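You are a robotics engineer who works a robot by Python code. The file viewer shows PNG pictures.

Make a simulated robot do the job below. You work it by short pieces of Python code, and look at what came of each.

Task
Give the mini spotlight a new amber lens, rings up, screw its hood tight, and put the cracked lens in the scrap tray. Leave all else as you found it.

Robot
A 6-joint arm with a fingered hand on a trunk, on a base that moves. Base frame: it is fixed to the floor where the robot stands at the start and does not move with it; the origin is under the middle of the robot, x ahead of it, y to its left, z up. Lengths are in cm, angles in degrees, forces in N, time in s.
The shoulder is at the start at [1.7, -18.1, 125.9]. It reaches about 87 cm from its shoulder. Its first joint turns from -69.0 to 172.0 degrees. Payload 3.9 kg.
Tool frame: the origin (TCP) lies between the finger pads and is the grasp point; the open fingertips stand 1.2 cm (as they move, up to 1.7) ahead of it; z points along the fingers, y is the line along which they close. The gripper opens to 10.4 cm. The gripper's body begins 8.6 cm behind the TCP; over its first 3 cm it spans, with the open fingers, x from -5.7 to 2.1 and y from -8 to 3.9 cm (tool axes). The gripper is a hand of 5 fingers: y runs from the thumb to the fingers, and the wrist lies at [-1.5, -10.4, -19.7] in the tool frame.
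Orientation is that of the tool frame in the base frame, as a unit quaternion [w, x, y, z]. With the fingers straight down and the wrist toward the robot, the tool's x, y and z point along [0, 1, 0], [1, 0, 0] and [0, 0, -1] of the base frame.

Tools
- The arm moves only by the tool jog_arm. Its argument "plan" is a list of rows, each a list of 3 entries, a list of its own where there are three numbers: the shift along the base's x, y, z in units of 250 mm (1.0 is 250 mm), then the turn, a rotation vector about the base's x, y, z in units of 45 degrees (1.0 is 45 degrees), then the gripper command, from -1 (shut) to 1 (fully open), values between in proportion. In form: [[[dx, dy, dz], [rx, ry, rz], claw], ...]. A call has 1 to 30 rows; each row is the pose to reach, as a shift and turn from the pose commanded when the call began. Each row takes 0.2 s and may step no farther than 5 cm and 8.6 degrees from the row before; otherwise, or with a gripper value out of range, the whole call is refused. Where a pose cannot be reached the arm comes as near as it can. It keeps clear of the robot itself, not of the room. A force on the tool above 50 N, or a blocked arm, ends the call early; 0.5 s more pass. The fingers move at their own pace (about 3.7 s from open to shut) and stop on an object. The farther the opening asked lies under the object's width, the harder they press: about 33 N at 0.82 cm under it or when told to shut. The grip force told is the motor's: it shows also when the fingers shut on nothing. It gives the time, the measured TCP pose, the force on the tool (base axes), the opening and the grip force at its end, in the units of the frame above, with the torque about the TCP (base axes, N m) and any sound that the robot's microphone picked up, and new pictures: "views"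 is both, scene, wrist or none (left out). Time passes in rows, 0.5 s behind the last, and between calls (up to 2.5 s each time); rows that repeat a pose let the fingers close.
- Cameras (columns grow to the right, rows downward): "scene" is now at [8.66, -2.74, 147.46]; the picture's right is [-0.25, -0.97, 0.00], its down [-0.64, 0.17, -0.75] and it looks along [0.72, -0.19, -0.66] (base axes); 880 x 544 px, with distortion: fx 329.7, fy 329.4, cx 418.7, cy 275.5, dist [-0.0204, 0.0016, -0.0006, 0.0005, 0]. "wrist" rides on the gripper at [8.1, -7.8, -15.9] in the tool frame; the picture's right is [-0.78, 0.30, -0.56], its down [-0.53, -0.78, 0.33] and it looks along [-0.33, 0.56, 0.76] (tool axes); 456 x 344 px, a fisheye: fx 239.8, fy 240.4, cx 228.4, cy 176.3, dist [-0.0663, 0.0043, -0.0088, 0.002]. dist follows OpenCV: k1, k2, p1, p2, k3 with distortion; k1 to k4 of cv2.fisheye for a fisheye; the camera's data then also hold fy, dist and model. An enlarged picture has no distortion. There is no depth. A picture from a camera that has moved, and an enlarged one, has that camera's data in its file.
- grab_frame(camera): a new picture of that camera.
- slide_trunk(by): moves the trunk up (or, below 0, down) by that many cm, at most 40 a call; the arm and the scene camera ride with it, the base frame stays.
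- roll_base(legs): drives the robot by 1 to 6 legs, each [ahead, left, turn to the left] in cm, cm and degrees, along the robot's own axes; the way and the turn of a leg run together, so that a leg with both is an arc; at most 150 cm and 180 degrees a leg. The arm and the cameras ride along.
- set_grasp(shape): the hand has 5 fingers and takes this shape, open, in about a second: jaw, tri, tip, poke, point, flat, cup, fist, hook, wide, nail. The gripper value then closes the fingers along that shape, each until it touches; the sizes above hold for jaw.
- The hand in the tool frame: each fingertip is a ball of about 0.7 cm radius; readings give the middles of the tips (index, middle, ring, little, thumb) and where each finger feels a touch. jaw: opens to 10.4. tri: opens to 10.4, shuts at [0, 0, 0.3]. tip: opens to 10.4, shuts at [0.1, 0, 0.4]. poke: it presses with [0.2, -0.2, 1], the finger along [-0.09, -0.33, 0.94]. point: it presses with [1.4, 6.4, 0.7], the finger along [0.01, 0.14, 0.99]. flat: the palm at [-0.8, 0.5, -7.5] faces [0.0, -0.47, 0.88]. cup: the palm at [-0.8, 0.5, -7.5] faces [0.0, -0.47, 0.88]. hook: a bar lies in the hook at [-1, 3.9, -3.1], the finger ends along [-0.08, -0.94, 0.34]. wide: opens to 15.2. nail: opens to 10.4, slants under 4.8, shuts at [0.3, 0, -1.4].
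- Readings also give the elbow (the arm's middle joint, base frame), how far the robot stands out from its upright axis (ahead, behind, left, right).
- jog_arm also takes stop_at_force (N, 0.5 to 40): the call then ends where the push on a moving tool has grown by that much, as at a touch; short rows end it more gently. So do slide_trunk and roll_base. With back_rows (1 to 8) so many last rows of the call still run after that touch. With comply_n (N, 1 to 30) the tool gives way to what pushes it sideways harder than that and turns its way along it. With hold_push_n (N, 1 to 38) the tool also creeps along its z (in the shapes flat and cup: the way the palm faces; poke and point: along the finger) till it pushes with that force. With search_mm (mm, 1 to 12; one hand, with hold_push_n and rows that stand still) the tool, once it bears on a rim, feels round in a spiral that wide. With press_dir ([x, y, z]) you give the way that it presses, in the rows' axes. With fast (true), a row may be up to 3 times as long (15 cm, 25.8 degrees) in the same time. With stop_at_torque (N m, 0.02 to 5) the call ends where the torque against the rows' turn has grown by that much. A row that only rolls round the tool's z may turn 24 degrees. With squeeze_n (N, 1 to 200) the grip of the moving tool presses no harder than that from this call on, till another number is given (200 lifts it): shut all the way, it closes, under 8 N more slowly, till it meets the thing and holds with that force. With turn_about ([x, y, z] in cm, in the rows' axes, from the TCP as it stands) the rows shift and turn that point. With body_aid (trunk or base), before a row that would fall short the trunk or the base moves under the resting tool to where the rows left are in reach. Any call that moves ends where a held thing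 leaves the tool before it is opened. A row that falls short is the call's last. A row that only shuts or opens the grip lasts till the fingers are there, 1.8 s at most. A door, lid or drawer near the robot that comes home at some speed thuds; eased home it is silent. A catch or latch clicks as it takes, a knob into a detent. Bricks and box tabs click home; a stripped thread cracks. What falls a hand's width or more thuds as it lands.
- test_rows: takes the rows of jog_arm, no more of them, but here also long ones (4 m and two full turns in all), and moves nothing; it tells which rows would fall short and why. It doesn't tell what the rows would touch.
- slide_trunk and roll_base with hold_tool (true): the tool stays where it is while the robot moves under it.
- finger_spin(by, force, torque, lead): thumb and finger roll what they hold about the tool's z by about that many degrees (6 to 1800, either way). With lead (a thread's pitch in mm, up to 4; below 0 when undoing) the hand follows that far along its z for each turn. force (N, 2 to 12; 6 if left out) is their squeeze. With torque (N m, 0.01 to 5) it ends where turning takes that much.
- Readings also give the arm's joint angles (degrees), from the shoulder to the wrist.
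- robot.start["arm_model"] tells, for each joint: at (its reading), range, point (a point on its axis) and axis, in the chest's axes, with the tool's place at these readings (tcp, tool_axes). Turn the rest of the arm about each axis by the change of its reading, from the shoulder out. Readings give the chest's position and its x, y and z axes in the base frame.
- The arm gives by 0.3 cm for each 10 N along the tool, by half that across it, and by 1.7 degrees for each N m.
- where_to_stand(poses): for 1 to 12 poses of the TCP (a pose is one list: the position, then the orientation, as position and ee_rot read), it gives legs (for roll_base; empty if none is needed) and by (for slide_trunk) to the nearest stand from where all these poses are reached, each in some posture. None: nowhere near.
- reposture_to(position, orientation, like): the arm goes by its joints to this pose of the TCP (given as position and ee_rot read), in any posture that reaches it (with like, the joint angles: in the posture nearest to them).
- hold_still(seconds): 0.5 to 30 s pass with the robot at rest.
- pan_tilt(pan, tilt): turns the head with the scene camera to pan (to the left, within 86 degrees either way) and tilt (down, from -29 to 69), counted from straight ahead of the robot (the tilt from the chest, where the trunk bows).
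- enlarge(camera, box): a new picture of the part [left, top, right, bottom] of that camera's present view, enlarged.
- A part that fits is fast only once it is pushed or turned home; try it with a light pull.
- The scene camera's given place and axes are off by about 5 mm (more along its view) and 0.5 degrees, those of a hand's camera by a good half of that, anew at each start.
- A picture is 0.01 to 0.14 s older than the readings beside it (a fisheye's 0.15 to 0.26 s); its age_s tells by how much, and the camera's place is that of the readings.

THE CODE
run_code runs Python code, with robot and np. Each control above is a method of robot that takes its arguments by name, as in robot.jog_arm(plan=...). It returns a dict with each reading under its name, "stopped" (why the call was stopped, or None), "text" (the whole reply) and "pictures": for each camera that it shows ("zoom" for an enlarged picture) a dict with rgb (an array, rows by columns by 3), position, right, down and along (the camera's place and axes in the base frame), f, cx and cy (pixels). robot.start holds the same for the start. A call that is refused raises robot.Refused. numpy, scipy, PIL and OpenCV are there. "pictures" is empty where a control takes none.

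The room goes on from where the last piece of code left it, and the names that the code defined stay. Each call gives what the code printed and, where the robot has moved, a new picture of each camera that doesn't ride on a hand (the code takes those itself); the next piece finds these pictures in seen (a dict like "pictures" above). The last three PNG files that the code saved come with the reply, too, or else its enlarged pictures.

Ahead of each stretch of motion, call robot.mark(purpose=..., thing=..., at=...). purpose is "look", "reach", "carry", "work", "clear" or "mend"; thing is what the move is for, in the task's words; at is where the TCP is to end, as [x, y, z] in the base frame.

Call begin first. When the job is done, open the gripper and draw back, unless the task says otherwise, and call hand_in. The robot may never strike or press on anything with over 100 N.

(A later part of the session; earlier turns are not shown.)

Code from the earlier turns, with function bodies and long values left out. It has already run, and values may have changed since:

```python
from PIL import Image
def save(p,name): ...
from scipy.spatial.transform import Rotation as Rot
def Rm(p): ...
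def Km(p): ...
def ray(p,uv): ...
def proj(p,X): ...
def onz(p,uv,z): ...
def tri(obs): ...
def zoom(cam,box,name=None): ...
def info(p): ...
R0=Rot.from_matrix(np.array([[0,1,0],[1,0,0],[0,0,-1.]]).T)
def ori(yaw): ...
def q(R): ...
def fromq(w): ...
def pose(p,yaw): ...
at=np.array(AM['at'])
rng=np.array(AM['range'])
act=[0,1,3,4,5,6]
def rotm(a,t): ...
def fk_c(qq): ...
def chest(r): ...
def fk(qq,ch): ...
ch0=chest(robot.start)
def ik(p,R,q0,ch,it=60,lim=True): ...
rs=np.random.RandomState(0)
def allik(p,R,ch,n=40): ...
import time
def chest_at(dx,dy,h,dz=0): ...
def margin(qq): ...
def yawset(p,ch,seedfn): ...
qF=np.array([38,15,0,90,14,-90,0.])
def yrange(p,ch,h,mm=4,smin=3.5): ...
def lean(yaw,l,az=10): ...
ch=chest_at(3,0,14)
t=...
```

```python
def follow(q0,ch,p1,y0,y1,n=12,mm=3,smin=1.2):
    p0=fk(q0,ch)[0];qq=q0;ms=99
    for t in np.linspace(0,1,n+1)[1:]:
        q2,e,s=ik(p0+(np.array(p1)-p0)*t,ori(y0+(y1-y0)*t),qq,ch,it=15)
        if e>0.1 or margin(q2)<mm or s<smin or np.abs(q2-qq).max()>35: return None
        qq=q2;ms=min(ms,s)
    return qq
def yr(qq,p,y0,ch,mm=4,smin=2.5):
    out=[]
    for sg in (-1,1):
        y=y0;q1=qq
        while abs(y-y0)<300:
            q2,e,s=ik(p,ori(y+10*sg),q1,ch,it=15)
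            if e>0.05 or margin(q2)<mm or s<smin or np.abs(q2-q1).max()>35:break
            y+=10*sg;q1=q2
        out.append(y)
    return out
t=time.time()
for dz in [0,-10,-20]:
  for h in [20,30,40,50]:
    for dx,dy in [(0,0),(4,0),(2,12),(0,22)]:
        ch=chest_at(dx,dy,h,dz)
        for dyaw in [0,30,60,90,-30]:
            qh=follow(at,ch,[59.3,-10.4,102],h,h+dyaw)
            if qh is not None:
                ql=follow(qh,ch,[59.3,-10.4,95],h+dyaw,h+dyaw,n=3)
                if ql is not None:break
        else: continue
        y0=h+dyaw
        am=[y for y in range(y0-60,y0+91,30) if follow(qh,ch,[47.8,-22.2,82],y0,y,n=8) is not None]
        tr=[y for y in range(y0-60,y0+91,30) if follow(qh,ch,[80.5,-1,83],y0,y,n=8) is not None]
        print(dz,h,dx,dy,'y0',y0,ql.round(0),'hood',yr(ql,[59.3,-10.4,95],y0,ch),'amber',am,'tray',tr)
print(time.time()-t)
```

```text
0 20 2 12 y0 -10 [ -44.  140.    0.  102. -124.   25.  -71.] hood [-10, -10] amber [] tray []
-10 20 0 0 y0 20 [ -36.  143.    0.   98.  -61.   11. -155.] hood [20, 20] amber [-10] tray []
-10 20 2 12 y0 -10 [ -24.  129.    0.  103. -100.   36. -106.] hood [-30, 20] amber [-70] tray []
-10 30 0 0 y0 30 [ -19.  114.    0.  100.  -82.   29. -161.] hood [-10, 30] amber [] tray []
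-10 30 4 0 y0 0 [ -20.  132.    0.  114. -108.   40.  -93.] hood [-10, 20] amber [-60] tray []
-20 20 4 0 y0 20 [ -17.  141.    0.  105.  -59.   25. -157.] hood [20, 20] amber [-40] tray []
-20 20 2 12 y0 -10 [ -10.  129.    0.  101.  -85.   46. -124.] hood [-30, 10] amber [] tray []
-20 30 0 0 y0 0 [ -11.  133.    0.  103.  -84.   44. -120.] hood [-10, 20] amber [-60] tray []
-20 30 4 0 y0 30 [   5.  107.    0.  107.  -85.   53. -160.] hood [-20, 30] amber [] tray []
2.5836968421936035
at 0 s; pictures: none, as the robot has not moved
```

```python
def okyaws(p,ch,h,l=0,ys=range(-90,121,15),mm=3,smin=2.6):
    out=[]
    for y in ys:
        d=y-h
        q0=np.array([38,15+0.2*d,0,90,10+0.7*d,-90,-0.8*d])
        qq,e,s=ik(p,lean(y,l),q0,ch,it=25)
        if e<0.05 and margin(qq)>mm and s>smin and qq[1]<75 and qq[5]<0: out.append(y)
    return out
def rngs(L,st=15):
    if not L: return '-'
    s=[];a=b=L[0]
    for v in L[1:]:
        if v==b+st:b=v
        else:s.append(f'{a}..{b}');a=b=v
    s.append(f'{a}..{b}');return ','.join(s)
t=time.time()
for dz in [0]:
  for h in [8,12,16,20,25]:
    for dx,dy in [(5,0),(7,0),(5,6),(4,12),(3,18)]:
        ch=chest_at(dx,dy,h,dz)
        print(dz,h,dx,dy,'edge %.0f'%(37.3-0.984*dx-0.18*dy),'| hood',rngs(okyaws([59.3,-10.4,95.5],ch,h)),'| hi',rngs(okyaws([59.3,-10.4,100.5],ch,h)),'| amber',rngs(okyaws([47.8,-22.2,82.5],ch,h)),'|',rngs(okyaws([55,-16,98],ch,h)),'| tray',*[rngs(okyaws([81.8,0,83],ch,h,l)) for l in (0,10,15)])
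print(time.time()-t)
```

```text
0 8 5 0 edge 32 | hood -15..75 | hi -15..60 | amber -90..105 | -75..75 | tray - - -
0 8 7 0 edge 30 | hood -15..75 | hi 0..45 | amber -90..105 | -75..75 | tray - - -
0 8 5 6 edge 31 | hood -75..75 | hi -60..75 | amber -90..105 | -60..75 | tray - - -
0 8 4 12 edge 31 | hood -75..75 | hi -60..75 | amber -90..105 | -60..90 | tray - - -
0 8 3 18 edge 31 | hood -75..75 | hi -60..75 | amber -90..105 | -60..75 | tray - - -
0 12 5 0 edge 32 | hood -75..75 | hi -60..60 | amber -90..105 | -60..90 | tray - - -
0 12 7 0 edge 30 | hood -75..75 | hi -60..60 | amber -90..120 | -60..90 | tray - 0..15 -15..30
0 12 5 6 edge 31 | hood -75..90 | hi -60..75 | amber -90..120 | -45..90 | tray - - 0..15
0 12 4 12 edge 31 | hood -75..90 | hi -45..75 | amber -90..0,60..120 | -45..0,45..90 | tray - - 0..15
0 12 3 18 edge 31 | hood -75..90 | hi -45..75 | amber -90..-15,60..105 | -45..-15,60..90 | tray - - -
0 16 5 0 edge 32 | hood -60..90 | hi -60..75 | amber -90..120 | -45..90 | tray - - 0..30
0 16 7 0 edge 30 | hood -60..90 | hi -60..75 | amber -75..120 | -45..105 | tray - -15..30 -30..45
0 16 5 6 edge 31 | hood -60..90 | hi -45..90 | amber -75..0,75..120 | -30..0,60..105 | tray - -15..15 -30..30
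0 16 4 12 edge 31 | hood -60..90 | hi -30..90 | amber -90..-30,90..120 | -30..-30,75..105 | tray - -15..15 -30..30
0 16 3 18 edge 31 | hood -60..90 | hi -45..90 | amber -90..-45,75..120 | -45..-45,90..90 | tray - - -15..15
0 20 5 0 edge 32 | hood -60..90 | hi -45..90 | amber -75..30,75..120 | -30..15,60..105 | tray - 0..30 -15..45
0 20 7 0 edge 30 | hood -60..90 | hi -45..90 | amber -75..15,90..120 | -15..0,75..105 | tray 0..15 -30..45 -30..60
0 20 5 6 edge 31 | hood -45..105 | hi -15..90 | amber -75..-15,105..120 | -15..-15,90..105 | tray - -30..30 -30..45
0 20 4 12 edge 31 | hood -45..105 | hi -30..0,60..90 | amber -75..-45,105..120 | 105..105 | tray - -30..30 -45..30
0 20 3 18 edge 31 | hood -60..-15,60..105 | hi -30..-30,75..90 | amber -90..-75,105..120 | 105..105 | tray - -30..15 -30..15
0 25 5 0 edge 32 | hood -45..105 | hi -15..105 | amber -75..0,105..120 | -15..-15,105..120 | tray 0..15 -30..45 -30..45
0 25 7 0 edge 30 | hood -45..105 | hi 0..105 | amber -75..-15,120..120 | -15..-15,105..120 | tray -15..30 -45..60 -45..60
0 25 5 6 edge 31 | hood -30..15,75..105 | hi -15..0,75..105 | amber -75..-45,120..120 | 120..120 | tray -15..30 -45..45 -45..60
0 25 4 12 edge 31 | hood -45..-15,90..105 | hi -30..-30,90..105 | amber -75..-75 | 120..120 | tray -15..15 -45..30 -45..45
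0 25 3 18 edge 31 | hood -45..-45,90..105 | hi 105..105 | amber 120..120 | 120..120 | tray - -45..30 -45..30
11.936004161834717
at 0 s; pictures: none, as the robot has not moved
```

```python
from scipy.optimize import minimize
ch=chest_at(6.5,0,16)
def pathstats(qs,ch,n=10):
    X=[];Rs=[]
    for a,b in zip(qs[:-1],qs[1:]):
        for t in np.linspace(0,1,n+1)[(1 if X else 0):]:
            x,R,P,A=fk(a+(b-a)*t,ch);X.append(x);Rs.append(R)
    X=np.array(X);L=np.linalg.norm(np.diff(X,axis=0),axis=1).sum()
    ang=sum(np.degrees(np.arccos(np.clip((np.trace(a.T@b)-1)/2,-1,1))) for a,b in zip(Rs[:-1],Rs[1:]))
    return L,ang,X,np.array(Rs)
for tgt,yaw in [([58,-13,105],-20),([58,-13,105],10),([57,-18,104],30)]:
    qe,e,s=ik(tgt,ori(yaw),qF,ch);print(tgt,yaw,qe,e)
    print(' direct',pathstats([at,qe],ch,20)[:2])
    def cost(v):
        qm=at.copy();qm[act]=v
        L,ang,X,_=pathstats([at,qm,qe],ch,7)
        return L+0.15*ang+0.05*(np.abs(qm-at).max()+np.abs(qe-qm).max())+5*max(0,103-X[:,2].min())
    best=None
    for k in range(5):
        v0=((at+qe)/2)[act]+rs.normal(0,25,6)
        r=minimize(cost,v0,method='L-BFGS-B',bounds=[(a+5,b-5) for a,b in rng[act]],options={'maxiter':50})
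        if best is None or r.fun<best.fun:best=r
    qm=at.copy();qm[act]=best.x
    L,ang,X,Rs=pathstats([at,qm,qe],ch,5);print(' via',qm,L,ang);print(np.c_[X,Rs[:,:,2]].round(1))
```

```text
[58, -13, 105] -20 [  31.9    -5.35    0.    119.18  -29.04 -115.     16.75] 0.08337290322315434
 direct (np.float64(116.11039647611662), np.float64(368.1932531046675))
 via [-17.19 -18.     0.   115.57 -70.06  16.29 -69.52] 56.40123346660587 375.90596403266744
[[ 47.2 -16.2 116.5   0.   -0.   -1. ]
 [ 46.5  -6.3 114.2  -0.2   0.6  -0.7]
 [ 46.9  -0.2 115.9  -0.3   1.   -0.1]
 [ 49.6   0.9 117.3   0.    0.8   0.5]
 [ 53.   -1.2 114.5   0.5   0.4   0.8]
 [ 54.3  -3.3 106.9   0.8  -0.2   0.5]
 [ 59.7 -11.  106.6   0.8  -0.6   0.2]
 [ 62.1 -15.9 105.    0.7  -0.7  -0.2]
 [ 62.5 -17.2 103.4   0.4  -0.6  -0.7]
 [ 61.1 -15.7 103.1   0.2  -0.3  -0.9]
 [ 58.1 -13.  105.    0.   -0.   -1. ]]
[58, -13, 105] 10 [  28.66    9.58    0.    127.15    6.58 -115.      9.43] 1.2282645522196665
 direct (np.float64(116.2628090845955), np.float64(366.35241994332574))
 via [-17.31 -16.19   0.   112.68 -56.02  30.39 -69.78] 57.23883373017558 365.3383239290782
[[ 47.2 -16.2 116.5   0.   -0.   -1. ]
 [ 45.7  -6.7 114.   -0.3   0.6  -0.7]
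 [ 45.6  -0.8 115.5  -0.3   0.9  -0.1]
 [ 47.9   0.7 116.7  -0.1   0.8   0.6]
 [ 51.1  -0.6 114.1   0.4   0.4   0.8]
 [ 52.8  -1.8 107.3   0.8  -0.1   0.6]
 [ 60.3  -9.4 106.6   0.9  -0.4   0.2]
 [ 64.5 -13.6 104.6   0.8  -0.5  -0.3]
 [ 65.7 -14.3 103.1   0.6  -0.3  -0.7]
 [ 63.6 -13.1 103.3   0.4  -0.1  -0.9]
 [ 58.7 -12.7 105.5   0.    0.   -1. ]]
[57, -18, 104] 30 [ 13.54  51.39   0.   131.51  52.83 -89.79  20.26] 0.0017446953076677959
 direct (np.float64(102.62962924316692), np.float64(361.0466723314224))
 via [-34.41  47.19   0.   121.59 -20.49  30.38 -69.08] 57.970007684994 357.01928787014157
[[ 47.2 -16.2 116.5   0.   -0.   -1. ]
 [ 43.   -8.4 113.3  -0.3   0.5  -0.8]
 [ 41.1  -3.4 113.8  -0.5   0.8  -0.3]
 [ 42.8  -2.3 114.6  -0.2   0.9   0.3]
 [ 46.5  -4.8 112.2   0.3   0.8   0.5]
 [ 48.9  -9.9 105.    0.8   0.5   0.4]
 [ 58.4 -14.6 105.9   1.    0.1   0.1]
 [ 63.5 -18.2 105.    1.   -0.1  -0.3]
 [ 64.4 -19.3 103.5   0.7  -0.1  -0.7]
 [ 61.9 -18.6 102.9   0.4  -0.1  -0.9]
 [ 57.  -18.  104.   -0.   -0.   -1. ]]
at 0 s; pictures: none, as the robot has not moved
```

```python
HP=np.array([[0,0,0],[0,7,0],[0,-7,0],[-5,6,-2],[8,-8,-16],[-1.5,-10,-20],[0,0,-10]],float)
def clear(X,Rs):
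    Pw=(X[:,None,:]+np.einsum('nij,kj->nki',Rs,HP)).reshape(-1,3)
    dxy=np.maximum(np.linalg.norm(Pw[:,:2]-[59.3,-10.4],axis=1)-4,0);dz=np.maximum(Pw[:,2]-98.5,0)
    return min(np.hypot(dxy,dz).min(),(Pw[:,2]-84).min())
for tgt,yaw in [([57,-19,103],20),([57,-19,103],-20)]:
    qe,e,s=ik(tgt,lean(yaw,8),qF,ch);print(tgt,yaw,qe,e,s)
    def cost(v):
        qm=at.copy();qm[act]=v
        L,ang,X,Rs=pathstats([at,qm,qe],ch,7)
        return L+0.1*ang+0.03*(np.abs(qm-at).max()+np.abs(qe-qm).max())+5*max(0,5-clear(X,Rs))+10*(Rs[:,2,2].max()+1)
    res=[]
    for v0 in [[-30,119,120,27,-7,70],[-30,100,120,20,-10,20],[-30,110,120,-40,0,60],[-30,110,120,60,0,-40]]:
        r=minimize(cost,np.array(v0,float),method='L-BFGS-B',bounds=[(a+5,b-5) for a,b in rng[act]],options={'maxiter':60})
        res.append(r);print(r.fun,r.x)
    best=min(res,key=lambda r:r.fun)
    qm=at.copy();qm[act]=best.x
    L,ang,X,Rs=pathstats([at,qm,qe],ch,5);print(' via',qm,L,ang,clear(X,Rs));print(np.c_[X,Rs[:,:,2]].round(1))
```

```text
[57, -19, 103] 20 [ -0.49  59.66   0.   136.63  39.01 -74.45  36.26] 0.00426063041699469 1.6456505492057951
92.19589784688613 [-48.93 126.61  82.37  13.12  92.92  24.82]
92.196263182445 [-49.01 126.54  82.42  13.23  92.8   24.85]
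92.20012567764559 [-48.63 126.43  82.54  13.44  92.4   25.32]
92.1958515843711 [-48.88 126.64  82.39  13.05  92.93  24.82]
 via [-48.88 126.64   0.    82.39  13.05  92.93  24.82] 39.42975138909982 383.24704207485905 6.488571144740118
[[ 47.2 -16.2 116.5   0.   -0.   -1. ]
 [ 45.1 -15.2 113.9  -0.4   0.4  -0.8]
 [ 45.8 -14.6 112.8  -0.3   0.8  -0.6]
 [ 47.8 -14.9 111.4  -0.    0.8  -0.6]
 [ 50.  -16.  110.    0.    0.7  -0.7]
 [ 52.3 -17.  109.3  -0.2   0.6  -0.8]
 [ 59.5 -17.1 107.4   0.3   0.5  -0.8]
 [ 64.9 -19.5 106.8   0.5   0.3  -0.8]
 [ 66.3 -21.7 105.5   0.5   0.1  -0.8]
 [ 63.3 -21.5 103.7   0.4   0.1  -0.9]
 [ 57.  -19.  103.    0.1   0.   -1. ]]
[57, -19, 103] -20 [  18.01   11.71    0.    131.02  -11.16 -109.04   30.52] 0.008576454482570424 5.0840528683725905
108.6169911934837 [-40.7  117.07  78.72   4.48  92.51   2.26]
108.6356363876044 [-41.59 119.2   78.82   5.23  93.89   8.06]
108.65706925040934 [-41.67 120.45  78.5    5.37  93.55  13.41]
108.63404160774502 [-40.07 114.82  78.95   3.98  91.42  -4.98]
 via [-40.7  117.07   0.    78.72   4.48  92.51   2.26] 50.986136480414345 418.4255392214373 6.654148041020274
[[ 47.2 -16.2 116.5   0.   -0.   -1. ]
 [ 46.  -15.6 114.4  -0.3   0.4  -0.8]
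 [ 47.  -15.3 113.6  -0.3   0.8  -0.6]
 [ 49.5 -16.3 112.9  -0.    0.9  -0.5]
 [ 52.4 -18.5 111.8   0.2   0.8  -0.6]
 [ 55.  -21.5 111.1   0.2   0.7  -0.7]
 [ 63.3 -24.2 106.7   0.7   0.5  -0.6]
 [ 69.4 -27.6 105.5   0.9   0.   -0.5]
 [ 70.4 -29.5 105.    0.8  -0.3  -0.6]
 [ 66.1 -27.1 103.6   0.5  -0.3  -0.8]
 [ 57.  -19.  103.    0.1   0.   -1. ]]
at 0 s; pictures: none, as the robot has not moved
```

```python
robot.mark(purpose='reach',thing='hood',at=[59.3,-10.4,95.3])
r=robot.roll_base(legs=[[6.2,-1.0,16]]);print(r['text'])
r=robot.set_grasp(shape='tri');print(r['text']);last=r
S1=robot.grab_frame(camera='scene')['pictures']['scene'];info(S1)
W1=robot.grab_frame(camera='wrist')['pictures']['wrist'];info(W1)
def up(p,name,k=2): Image.fromarray(p['rgb']).resize((p['rgb'].shape[1]*k,p['rgb'].shape[0]*k),Image.LANCZOS).save(name)
up(W1,'a.png')
```

```text
clock: 1.8
position: [47.02, -16.73, 116.27]
ee_rot: [-0.002, 0.601, 0.799, 0.001]
ft_force: [-0.7, 0.8, -0.6]
ft_torque: [-0.02, 0.03, -0.01]
finger_gap: 10.35
grasp_force: 0.2
shape: jaw
fingertips: [[0.6, 5.84, 0.29], [-1.08, 5.97, 0.41], [-2.78, 5.92, 0.01], [-4.34, 5.72, -1.89], [0.07, -5.95, 0.19]]
joint angles: [15.1, 113.9, 0.0, 129.7, -87.8, 57.1, -135.9]
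elbow: [21.24, -46.32, 139.35]
trunk travel left (down, up): [-36.3, 9.4]
robot x, y, heading: [5.98, -0.01, 16.0]
stands out: [42.2, 32.6, 28.4, 56.9]
chest position: [4.18, -1.15, 125.85]
chest axes: [[0.961, 0.2753, -0.0255], [-0.2753, 0.9614, 0.0036], [0.0255, 0.0036, 0.9997]]
head pan, tilt: [-14.7, 40.2]
clock: 2.7
position: [46.86, -16.7, 116.39]
ee_rot: [-0.002, 0.601, 0.799, 0.001]
ft_force: [0.2, -0.1, -0.1]
ft_torque: [-0.06, 0.04, 0.01]
finger_gap: 10.22
grasp_force: 0.1
shape: tri
fingertips: [[0.79, 5.75, 0.24], [-0.91, 5.94, 0.42], [-2.44, -0.72, -5.25], [-3.69, -0.97, -5.6], [0.07, -5.95, 0.19]]
joint angles: [15.1, 113.8, 0.0, 129.8, -87.8, 57.2, -135.9]
elbow: [21.24, -46.32, 139.35]
trunk travel left (down, up): [-36.3, 9.4]
robot x, y, heading: [5.98, -0.01, 16.0]
stands out: [42.1, 32.6, 28.4, 56.9]
chest position: [4.06, -1.19, 125.89]
chest axes: [[0.9611, 0.2751, -0.0247], [-0.2751, 0.9614, 0.0035], [0.0247, 0.0034, 0.9997]]
head pan, tilt: [-14.7, 40.2]
{'position': array([ 15.28,  -0.33, 147.46]), 'right': array([ 0.02, -1.  ,  0.  ]), 'down': array([-0.66, -0.02, -0.75]), 'along': array([ 0.75,  0.01, -0.66]), 'f': 329.7, 'cx': 418.7, 'cy': 275.5, 'fy': 329.4, 'dist': array([-0.02,  0.  , -0.  ,  0.  ,  0.  ]), 'model': 'radial', 'age_s': 0.114} (544, 880, 3)
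{'position': array([ 37.17, -11.37, 132.38]), 'right': array([ 0.5 , -0.67,  0.56]), 'down': array([-0.6 , -0.73, -0.33]), 'along': array([ 0.63, -0.17, -0.76]), 'f': 239.8, 'cx': 228.4, 'cy': 176.3, 'fy': 240.4, 'dist': array([-0.07,  0.  , -0.01,  0.  ]), 'model': 'fisheye', 'age_s': 0.208} (344, 456, 3)
at 3 s; pictures: scene, a.png
```

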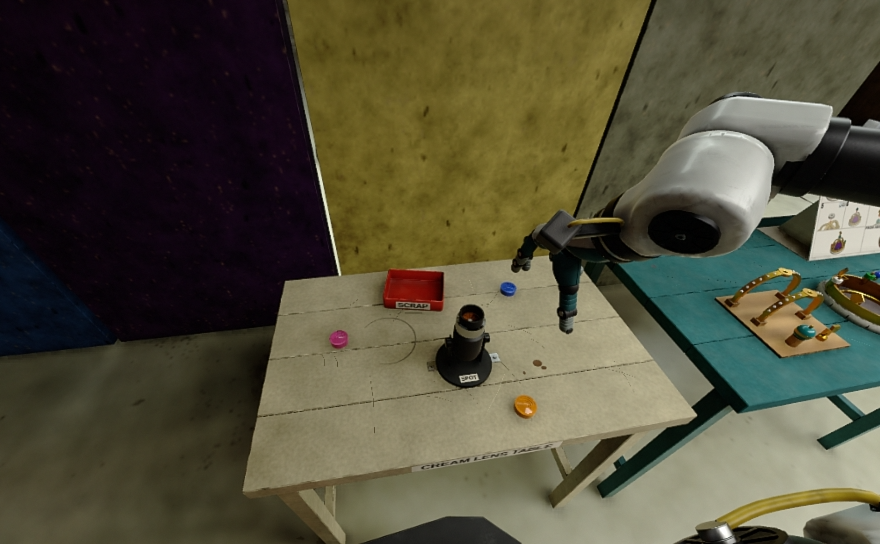

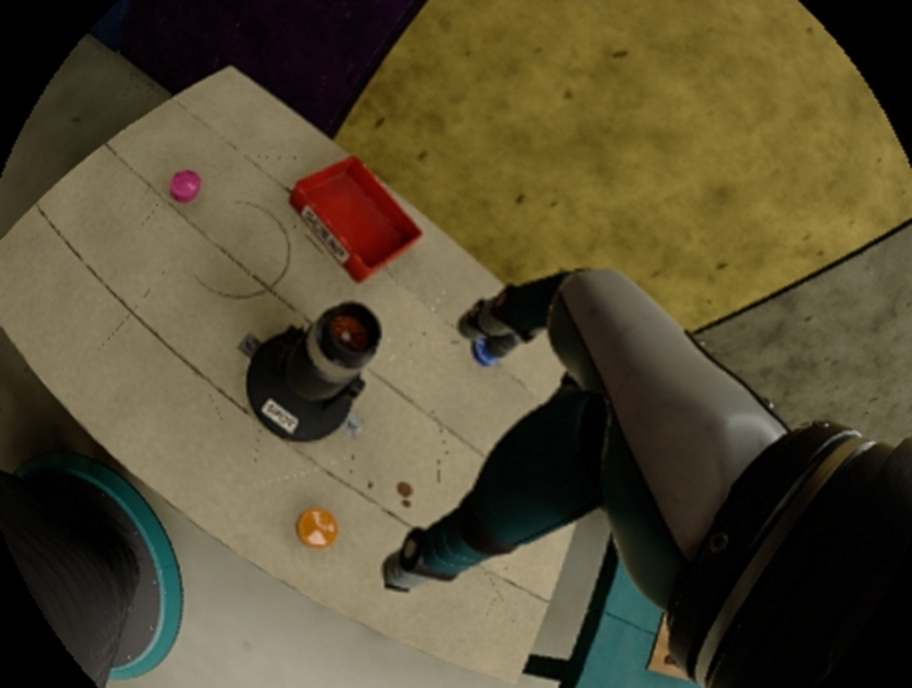

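```python
def zat(cam,full,X,half,name=None):
    u,v=proj(full,X)[0]
    H,Wd=full['rgb'].shape[:2]
    return zoom(cam,[max(0,u-half),max(0,v-half),min(Wd,u+half),min(H,v+half)],name)
HOOD=np.array([59.3,-10.4,98.3])
S1a=zat('scene',S1,[57,-15,86],62,'a.png');info(S1a)
W1a=zat('wrist',W1,[59,-10.4,90],42);up(W1a,'b.png');info(W1a)
W1b=zat('wrist',W1,[55,-23,81],38);up(W1b,'c.png');info(W1b)
S1h=zat('scene',S1,[59.3,-10.4,95],28);S1l=zat('scene',S1,[47.8,-22.2,82.5],22);W1h=zat('wrist',W1,[59.3,-10.4,96],28)
S1t=zat('scene',S1,[82,1,83],35);W1t=zat('wrist',W1,[82,1,83],40)
ch=chest(last);qnow=np.array(last['joint angles'])
print(fk(qnow,ch)[0],last['position'])
for tgt,yaw,l in [([59.5,-10.5,105],-25,8)]:
    qe,e,s=ik(tgt,lean(yaw,l),qF,ch);print(tgt,yaw,qe,e,s)
    def cost(v):
        qm=at.copy();qm[act]=v
        L,ang,X,Rs=pathstats([qnow,qm,qe],ch,9)
        return L+0.1*ang+0.03*(np.abs(qm-at).max()+np.abs(qe-qm).max())+5*max(0,6-clear(X,Rs))+10*(Rs[:,2,2].max()+1)
    best=minimize(cost,np.array([-41,118,79,5,92,5.]),method='L-BFGS-B',bounds=[(a+5,b-5) for a,b in rng[act]],options={'maxiter':60})
    qm=at.copy();qm[act]=best.x
    L,ang,X,Rs=pathstats([qnow,qm,qe],ch,6);print(' via',qm,L,ang,clear(X,Rs));print(np.c_[X,Rs[:,:,2]].round(1))
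    x,R,P,A=fk(qm,ch);print(P, ik(x,Rot.from_matrix(R),qm,ch))
```

```text
{'position': array([ 15.28,  -0.33, 147.46]), 'right': array([ 0.02, -1.  ,  0.  ]), 'down': array([-0.66, -0.02, -0.75]), 'along': array([ 0.75,  0.01, -0.66]), 'f': 1426.3, 'cx': 133.8, 'cy': -97.3, 'age_s': 0.114} (542, 880, 3)
{'position': array([ 37.17, -11.37, 132.38]), 'right': array([ 0.5 , -0.67,  0.56]), 'down': array([-0.6 , -0.73, -0.33]), 'along': array([ 0.63, -0.17, -0.76]), 'f': 1140.7, 'cx': 577.4, 'cy': 218.8, 'age_s': 0.208} (456, 456, 3)
{'position': array([ 37.17, -11.37, 132.38]), 'right': array([ 0.5 , -0.67,  0.56]), 'down': array([-0.6 , -0.73, -0.33]), 'along': array([ 0.63, -0.17, -0.76]), 'f': 1187.4, 'cx': 523.3, 'cy': -137.9, 'age_s': 0.208} (456, 456, 3)
[ 46.75 -16.4  116.52] [46.86, -16.7, 116.39]
[59.5, -10.5, 105] -25 [  30.04  -13.1     0.    117.01  -38.   -103.15   21.56] 0.00018532508820689634 8.083808483715043
 via [-24.94 128.1    0.    86.85 -16.49  90.22  -0.1 ] 61.345746748592816 439.39715222828767 6.32228114430504
[[ 46.8 -16.4 116.5  -0.    0.   -1. ]
 [ 46.3 -16.6 115.6  -0.2   0.3  -0.9]
 [ 46.8 -16.8 115.5  -0.3   0.6  -0.8]
 [ 48.1 -17.2 115.6  -0.1   0.7  -0.7]
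 [ 49.8 -18.  115.7   0.1   0.7  -0.7]
 [ 51.3 -18.9 115.9   0.2   0.6  -0.8]
 [ 52.4 -19.6 116.4   0.2   0.5  -0.8]
 [ 61.8 -20.9 114.5   0.7   0.5  -0.5]
 [ 69.6 -23.8 116.2   1.    0.2  -0.1]
 [ 73.3 -28.1 116.9   1.   -0.3  -0.1]
 [ 72.6 -29.7 113.6   0.8  -0.5  -0.3]
 [ 68.1 -24.  107.8   0.5  -0.4  -0.8]
 [ 59.5 -10.5 105.    0.1   0.   -1. ]]
[[ 10.86 -10.4  125.89]
 [ 12.78 -17.1  125.9 ]
 [ 31.23 -38.91 142.87]
 [ 41.12 -38.96 140.58]
 [ 59.63 -29.36 135.24]
 [ 57.06 -26.79 131.12]] (array([-24.94, 128.1 ,   0.  ,  86.85, -16.49,  90.22,  -0.1 ]), np.float64(1.186593732583533e-14), np.float64(8.186284323254402))
at 3 s; pictures: a.png, b.png, c.png
```

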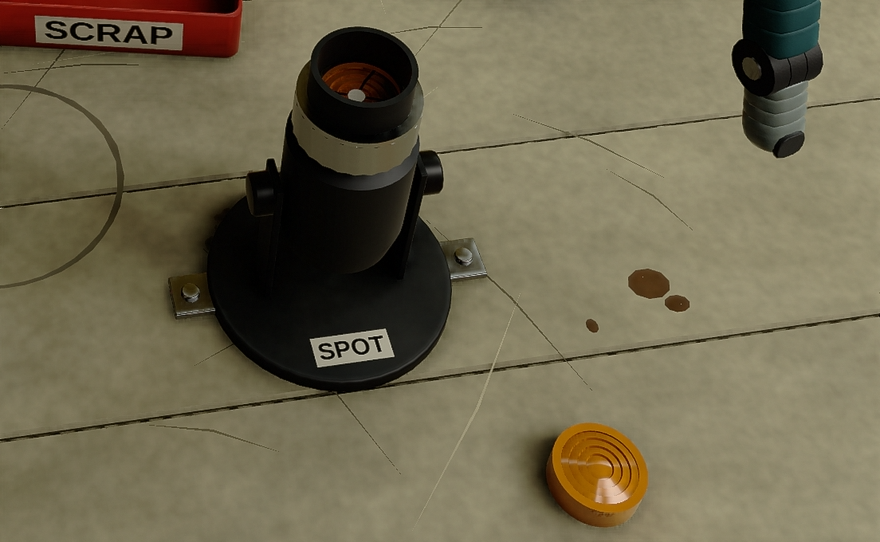

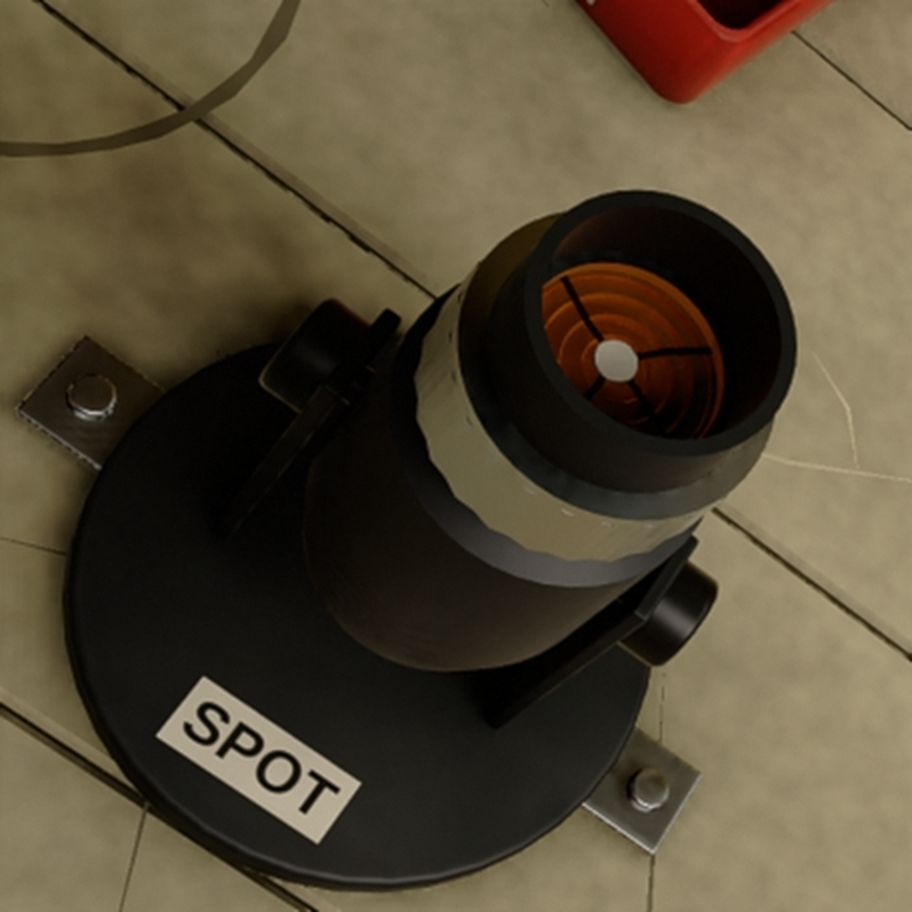

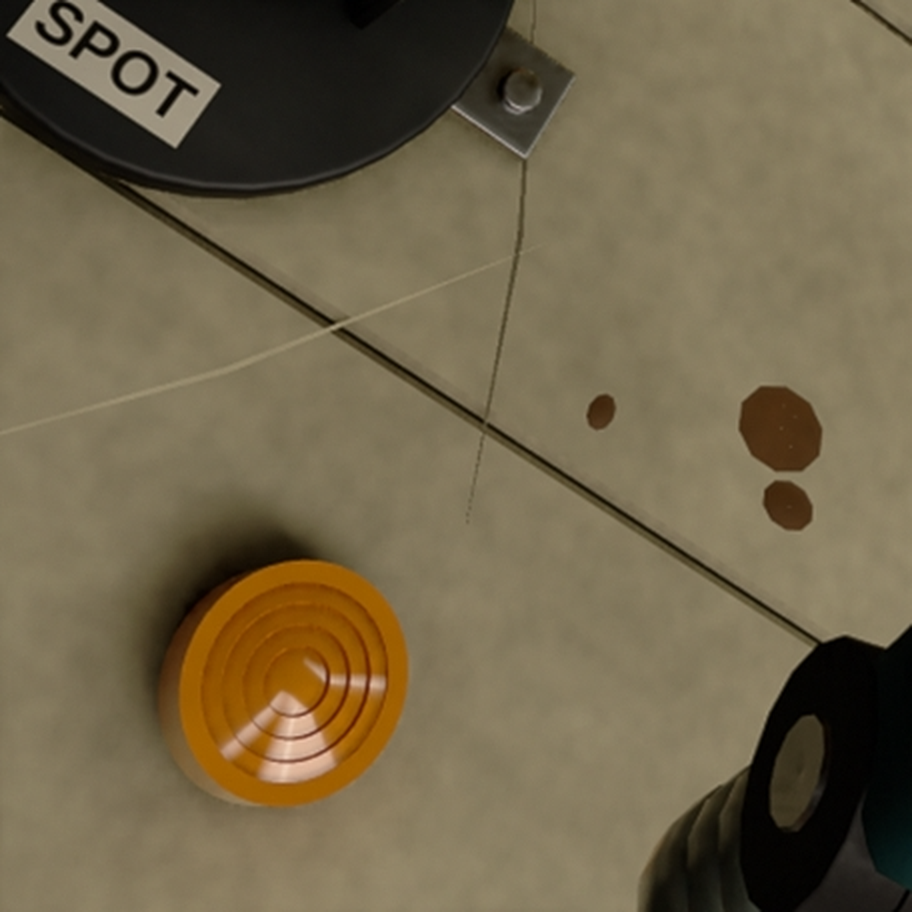

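```python
def dev(X):
    a,b=X[0],X[-1];d=(b-a);t=np.clip((X-a)@d/(d@d),0,1)
    return np.linalg.norm(X-a-t[:,None]*d,axis=1).max()
tgt,yaw,l=[57.5,-17.5,104],-15,8
qe,e,s=ik(tgt,lean(yaw,l),qF,ch);print(tgt,yaw,qe,e,s)
def cost(v):
    qm=at.copy();qm[act]=v
    L,ang,X,Rs=pathstats([qnow,qm,qe],ch,9)
    return L+0.1*ang+0.03*(np.abs(qm-at).max()+np.abs(qe-qm).max())+5*max(0,6-clear(X,Rs))+10*(Rs[:,2,2].max()+1)+5*max(0,dev(X[9:])-17)
best=minimize(cost,np.array([-41,118,79,5,92,5.]),method='L-BFGS-B',bounds=[(a+5,b-5) for a,b in rng[act]],options={'maxiter':60})
qm=at.copy();qm[act]=best.x
L,ang,X,Rs=pathstats([qnow,qm,qe],ch,6);print(' via',qm,L,ang,clear(X,Rs),dev(X[6:]));print(np.c_[X,Rs[:,:,2]].round(1))
xm,Rmid,P,A=fk(qm,ch);print(P, ik(xm,Rot.from_matrix(Rmid),qm,ch))
```

```text
[57.5, -17.5, 104] -15 [  21.29    8.96    0.    129.89  -10.93 -109.27   24.69] 0.006963021052645498 5.317167145705455
 via [-41.6  114.32   0.    81.51   6.97  92.8    5.46] 51.71727492349883 418.2955594170808 6.42868528780057 16.535648211879884
[[ 46.8 -16.4 116.5  -0.    0.   -1. ]
 [ 45.2 -15.5 114.4  -0.3   0.4  -0.9]
 [ 45.2 -14.8 113.6  -0.4   0.7  -0.6]
 [ 46.7 -15.  113.   -0.2   0.9  -0.5]
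 [ 48.8 -16.2 112.2   0.1   0.9  -0.5]
 [ 51.  -18.3 111.2   0.2   0.8  -0.6]
 [ 53.1 -21.2 110.6   0.1   0.7  -0.7]
 [ 60.4 -23.  106.8   0.6   0.6  -0.6]
 [ 66.8 -25.6 105.5   0.8   0.2  -0.5]
 [ 70.1 -28.1 105.4   0.9  -0.1  -0.5]
 [ 69.5 -28.4 104.8   0.7  -0.3  -0.7]
 [ 65.2 -25.  103.9   0.4  -0.2  -0.9]
 [ 57.5 -17.5 104.    0.1   0.   -1. ]]
[[ 10.86 -10.4  125.89]
 [ 12.78 -17.1  125.9 ]
 [ 32.12 -42.93 133.82]
 [ 40.83 -44.6  128.9 ]
 [ 60.03 -40.07 120.29]
 [ 57.89 -35.25 118.74]] (array([-41.6 , 114.32,   0.  ,  81.51,   6.97,  92.8 ,   5.46]), np.float64(1.1189685458529977e-14), np.float64(6.022889538705884))
at 3 s; pictures: none, as the robot has not moved
```

```python
def brief(r):
    R=fromq(r['ee_rot']);v=(R*R0.inv()).as_euler('xyz',degrees=True)
    print('t',r['clock'],'pos',r['position'],'rpy',v.round(1),'F',r['ft_force'],'T',r['ft_torque'],'gap',r['finger_gap'],'grip',r['grasp_force'],'q',r['joint angles'],'stopped',r['stopped'])
    known=('clock','position','ee_rot','ft_force','ft_torque','finger_gap','grasp_force','shape','fingertips','joint angles','elbow','trunk travel','robot x','stands out','chest','head pan')
    for l in r['text'].splitlines():
        if not l.startswith(known): print('   >',l)
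r=robot.reposture_to(position=[float(v) for v in xm],orientation=q(Rot.from_matrix(Rmid)),like=[float(v) for v in qm]);brief(r);last=r
if r['stopped'] is None and np.abs(np.array(r['joint angles'])-qm).max()<12:
    r=robot.reposture_to(position=tgt,orientation=q(lean(yaw,l)),like=[float(v) for v in qe]);brief(r);last=r
print(r['text'])
W2=robot.grab_frame(camera='wrist')['pictures']['wrist'];up(W2,'a.png')
```

```text
t 6.7 pos [53.14, -21.3, 110.47] rpy [-44.7 -23.4 149.7] F [1.1, -0.3, 0.8] T [-0.03, 0.06, 0.0] gap 10.2 grip 0.0 q [-40.8, 114.0, 0.0, 82.4, 6.5, 92.0, 6.1] stopped None
t 12.0 pos [57.54, -17.54, 104.02] rpy [  3.5  -7.3 -15.1] F [-0.2, -0.5, 0.2] T [0.01, 0.03, -0.01] gap 10.2 grip 0.0 q [-30.8, 128.2, 0.0, 138.3, 29.2, -57.3, 132.3] stopped None
clock: 12.0
position: [57.54, -17.54, 104.02]
ee_rot: [0.032, 0.791, 0.608, 0.063]
ft_force: [-0.2, -0.5, 0.2]
ft_torque: [0.01, 0.03, -0.01]
finger_gap: 10.2
grasp_force: 0.0
shape: tri
fingertips: [[0.79, 5.75, 0.24], [-0.91, 5.94, 0.42], [-2.41, -0.7, -5.57], [-3.63, -0.81, -6.06], [0.07, -5.98, 0.15]]
joint angles: [-30.8, 128.2, 0.0, 138.3, 29.2, -57.3, 132.3]
elbow: [33.2, -38.56, 141.65]
trunk travel left (down, up): [-36.3, 9.4]
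robot x, y, heading: [5.98, -0.01, 16.0]
stands out: [51.1, 32.6, 28.4, 52.7]
chest position: [4.26, -1.06, 125.95]
chest axes: [[0.9611, 0.2751, -0.0254], [-0.2751, 0.9614, 0.0033], [0.0254, 0.0039, 0.9997]]
head pan, tilt: [-14.7, 40.2]
at 12 s; pictures: scene, a.png
```

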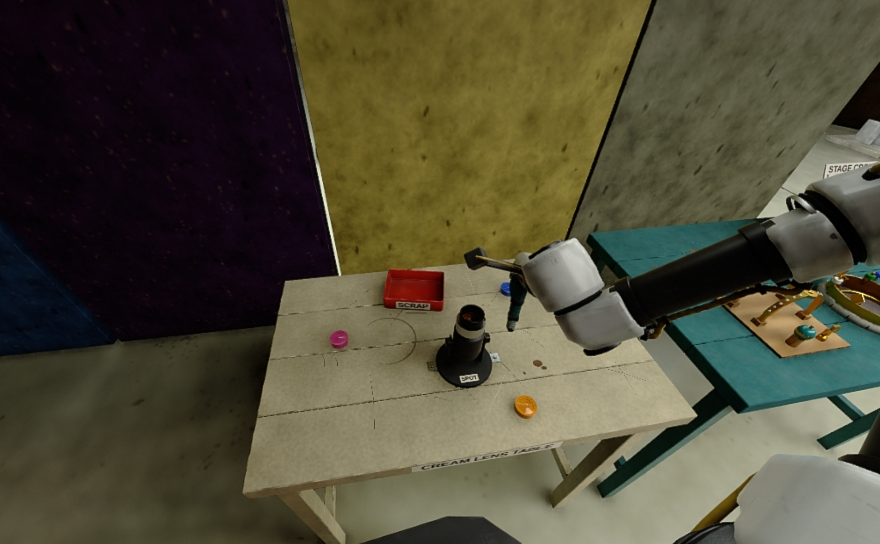

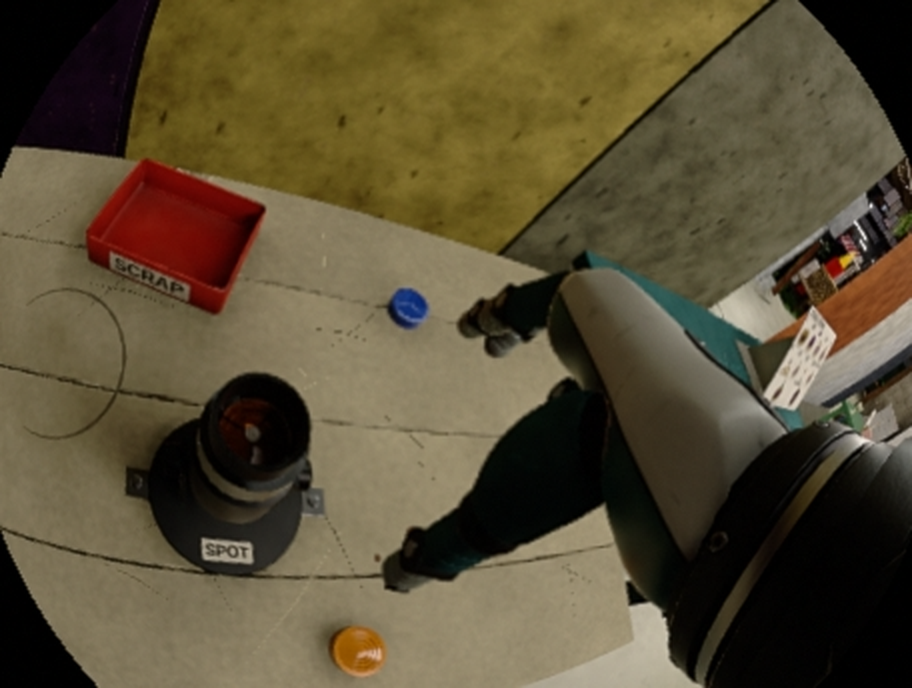

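```python
W2a=zat('wrist',W2,[59,-10.4,88],58);up(W2a,'a.png');info(W2a)
W2h=zat('wrist',W2,[59.3,-10.4,97],36);up(W2h,'b.png');info(W2h)
W2b=zoom('wrist',[140,262,220,342]);up(W2b,'c.png');info(W2b)
W2t=zat('wrist',W2,[82,1,83],50)
ch=chest(last);qnow=np.array(last['joint angles'])
print(fk(qnow,ch)[0],last['position'])
for tgt,yaw,l in [([59.5,-11,104],-15,12),([59.5,-13,104],-15,14),([59.5,-13,104],-30,14),([59.5,-13,104],10,14),([59.5,-13,104],25,14),([61,-16,103],-15,14)]:
    qe,e,s=ik(tgt,lean(yaw,l),qF,ch);L,ang,X,Rs=pathstats([qnow,qe],ch,8);print(tgt,yaw,qe,e,s,L,ang,clear(X,Rs),dev(X));print(np.c_[X,Rs[:,:,2]].round(1)[1:-1:2])
```

```text
{'position': array([ 49.89,  -8.02, 119.31]), 'right': array([ 0.01, -0.84,  0.54]), 'down': array([-0.83, -0.31, -0.46]), 'along': array([ 0.55, -0.45, -0.7 ]), 'f': 551.0, 'cx': 583.6, 'cy': 33.7, 'age_s': 0.214} (456, 456, 3)
{'position': array([ 49.89,  -8.02, 119.31]), 'right': array([ 0.01, -0.84,  0.54]), 'down': array([-0.83, -0.31, -0.46]), 'along': array([ 0.55, -0.45, -0.7 ]), 'f': 1114.7, 'cx': 764.4, 'cy': 50.2, 'age_s': 0.214} (456, 456, 3)
{'position': array([ 49.89,  -8.02, 119.31]), 'right': array([ 0.01, -0.84,  0.54]), 'down': array([-0.83, -0.31, -0.46]), 'along': array([ 0.55, -0.45, -0.7 ]), 'f': 805.9, 'cx': 445.5, 'cy': -303.1, 'age_s': 0.214} (456, 456, 3)
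[ 57.55 -17.11 104.25] [57.54, -17.54, 104.02]
[59.5, -11, 104] -15 [ 24.35  -9.74   0.   123.39 -28.3  -98.43  16.13] 1.4264132743242931e-05 7.29646540883858 37.006252969708726 52.92145744569325 4.559125240289327 14.309954313451891
[[ 60.5 -20.6 107.9   0.3   0.   -1. ]
 [ 62.9 -27.6 110.7   0.5  -0.   -0.9]
 [ 62.5 -28.6 107.4   0.5  -0.1  -0.9]
 [ 61.1 -19.2 103.6   0.3  -0.   -0.9]]
[59.5, -13, 104] -15 [ 21.99  -4.48   0.   126.19 -23.37 -98.11  18.96] 0.006936196814901445 6.863750069692477 32.96512450213068 46.697910556154454 4.651272836076337 13.491436583197554
[[ 60.2 -20.4 107.6   0.3   0.   -1. ]
 [ 62.4 -26.8 110.4   0.5  -0.   -0.9]
 [ 62.1 -28.2 107.8   0.5  -0.1  -0.9]
 [ 60.8 -20.2 104.    0.3  -0.   -0.9]]
[59.5, -13, 104] -30 [ 24.13  -9.8    0.   121.39 -36.42 -98.08  28.73] 0.00035805444486253907 7.762008096873281 38.180636147651306 61.406694064583455 4.564404206043776 15.68753136317733
[[ 60.8 -20.5 108.2   0.3   0.   -1. ]
 [ 63.5 -28.  111.7   0.5  -0.   -0.8]
 [ 63.  -30.  108.5   0.5  -0.1  -0.8]
 [ 61.2 -21.1 104.    0.4  -0.   -0.9]]
[59.5, -13, 104] 10 [ 18.4   10.71   0.   131.67   4.33 -97.77  10.32] 0.00696392621392545 5.202267258967232 26.143114863664902 35.15136285802011 5.179846059687205 10.363290381869758
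[[ 59.3 -20.4 106.7   0.2   0.   -1. ]
 [ 60.5 -25.6 108.3   0.3  -0.   -0.9]
 [ 60.3 -25.8 106.1   0.3  -0.1  -0.9]
 [ 59.9 -18.9 103.8   0.3  -0.   -1. ]]
[59.5, -13, 104] 25 [ 16.25  22.83   0.   132.68  22.65 -93.33   7.35] 0.0023196688446928348 4.611188602415143 23.244953326619633 43.38276533324292 5.5016683438011 8.916352132055788
[[ 58.8 -20.3 106.3   0.2  -0.   -1. ]
 [ 59.5 -24.9 107.2   0.2  -0.   -1. ]
 [ 59.4 -24.7 105.3   0.2  -0.   -1. ]
 [ 59.5 -18.3 103.6   0.2   0.   -1. ]]
[61, -16, 103] -15 [ 19.84   6.04   0.   125.2  -13.93 -97.12  25.85] 0.0009127851272504538 6.575228074998648 30.88962747629968 40.432811608672125 3.66603536348082 13.759939491174064
[[ 60.1 -20.5 107.5   0.3   0.   -1. ]
 [ 62.4 -27.  110.2   0.4  -0.   -0.9]
 [ 62.4 -28.9 107.7   0.4  -0.1  -0.9]
 [ 61.7 -22.4 103.7   0.3  -0.   -0.9]]
at 12 s; pictures: a.png, b.png, c.png
```

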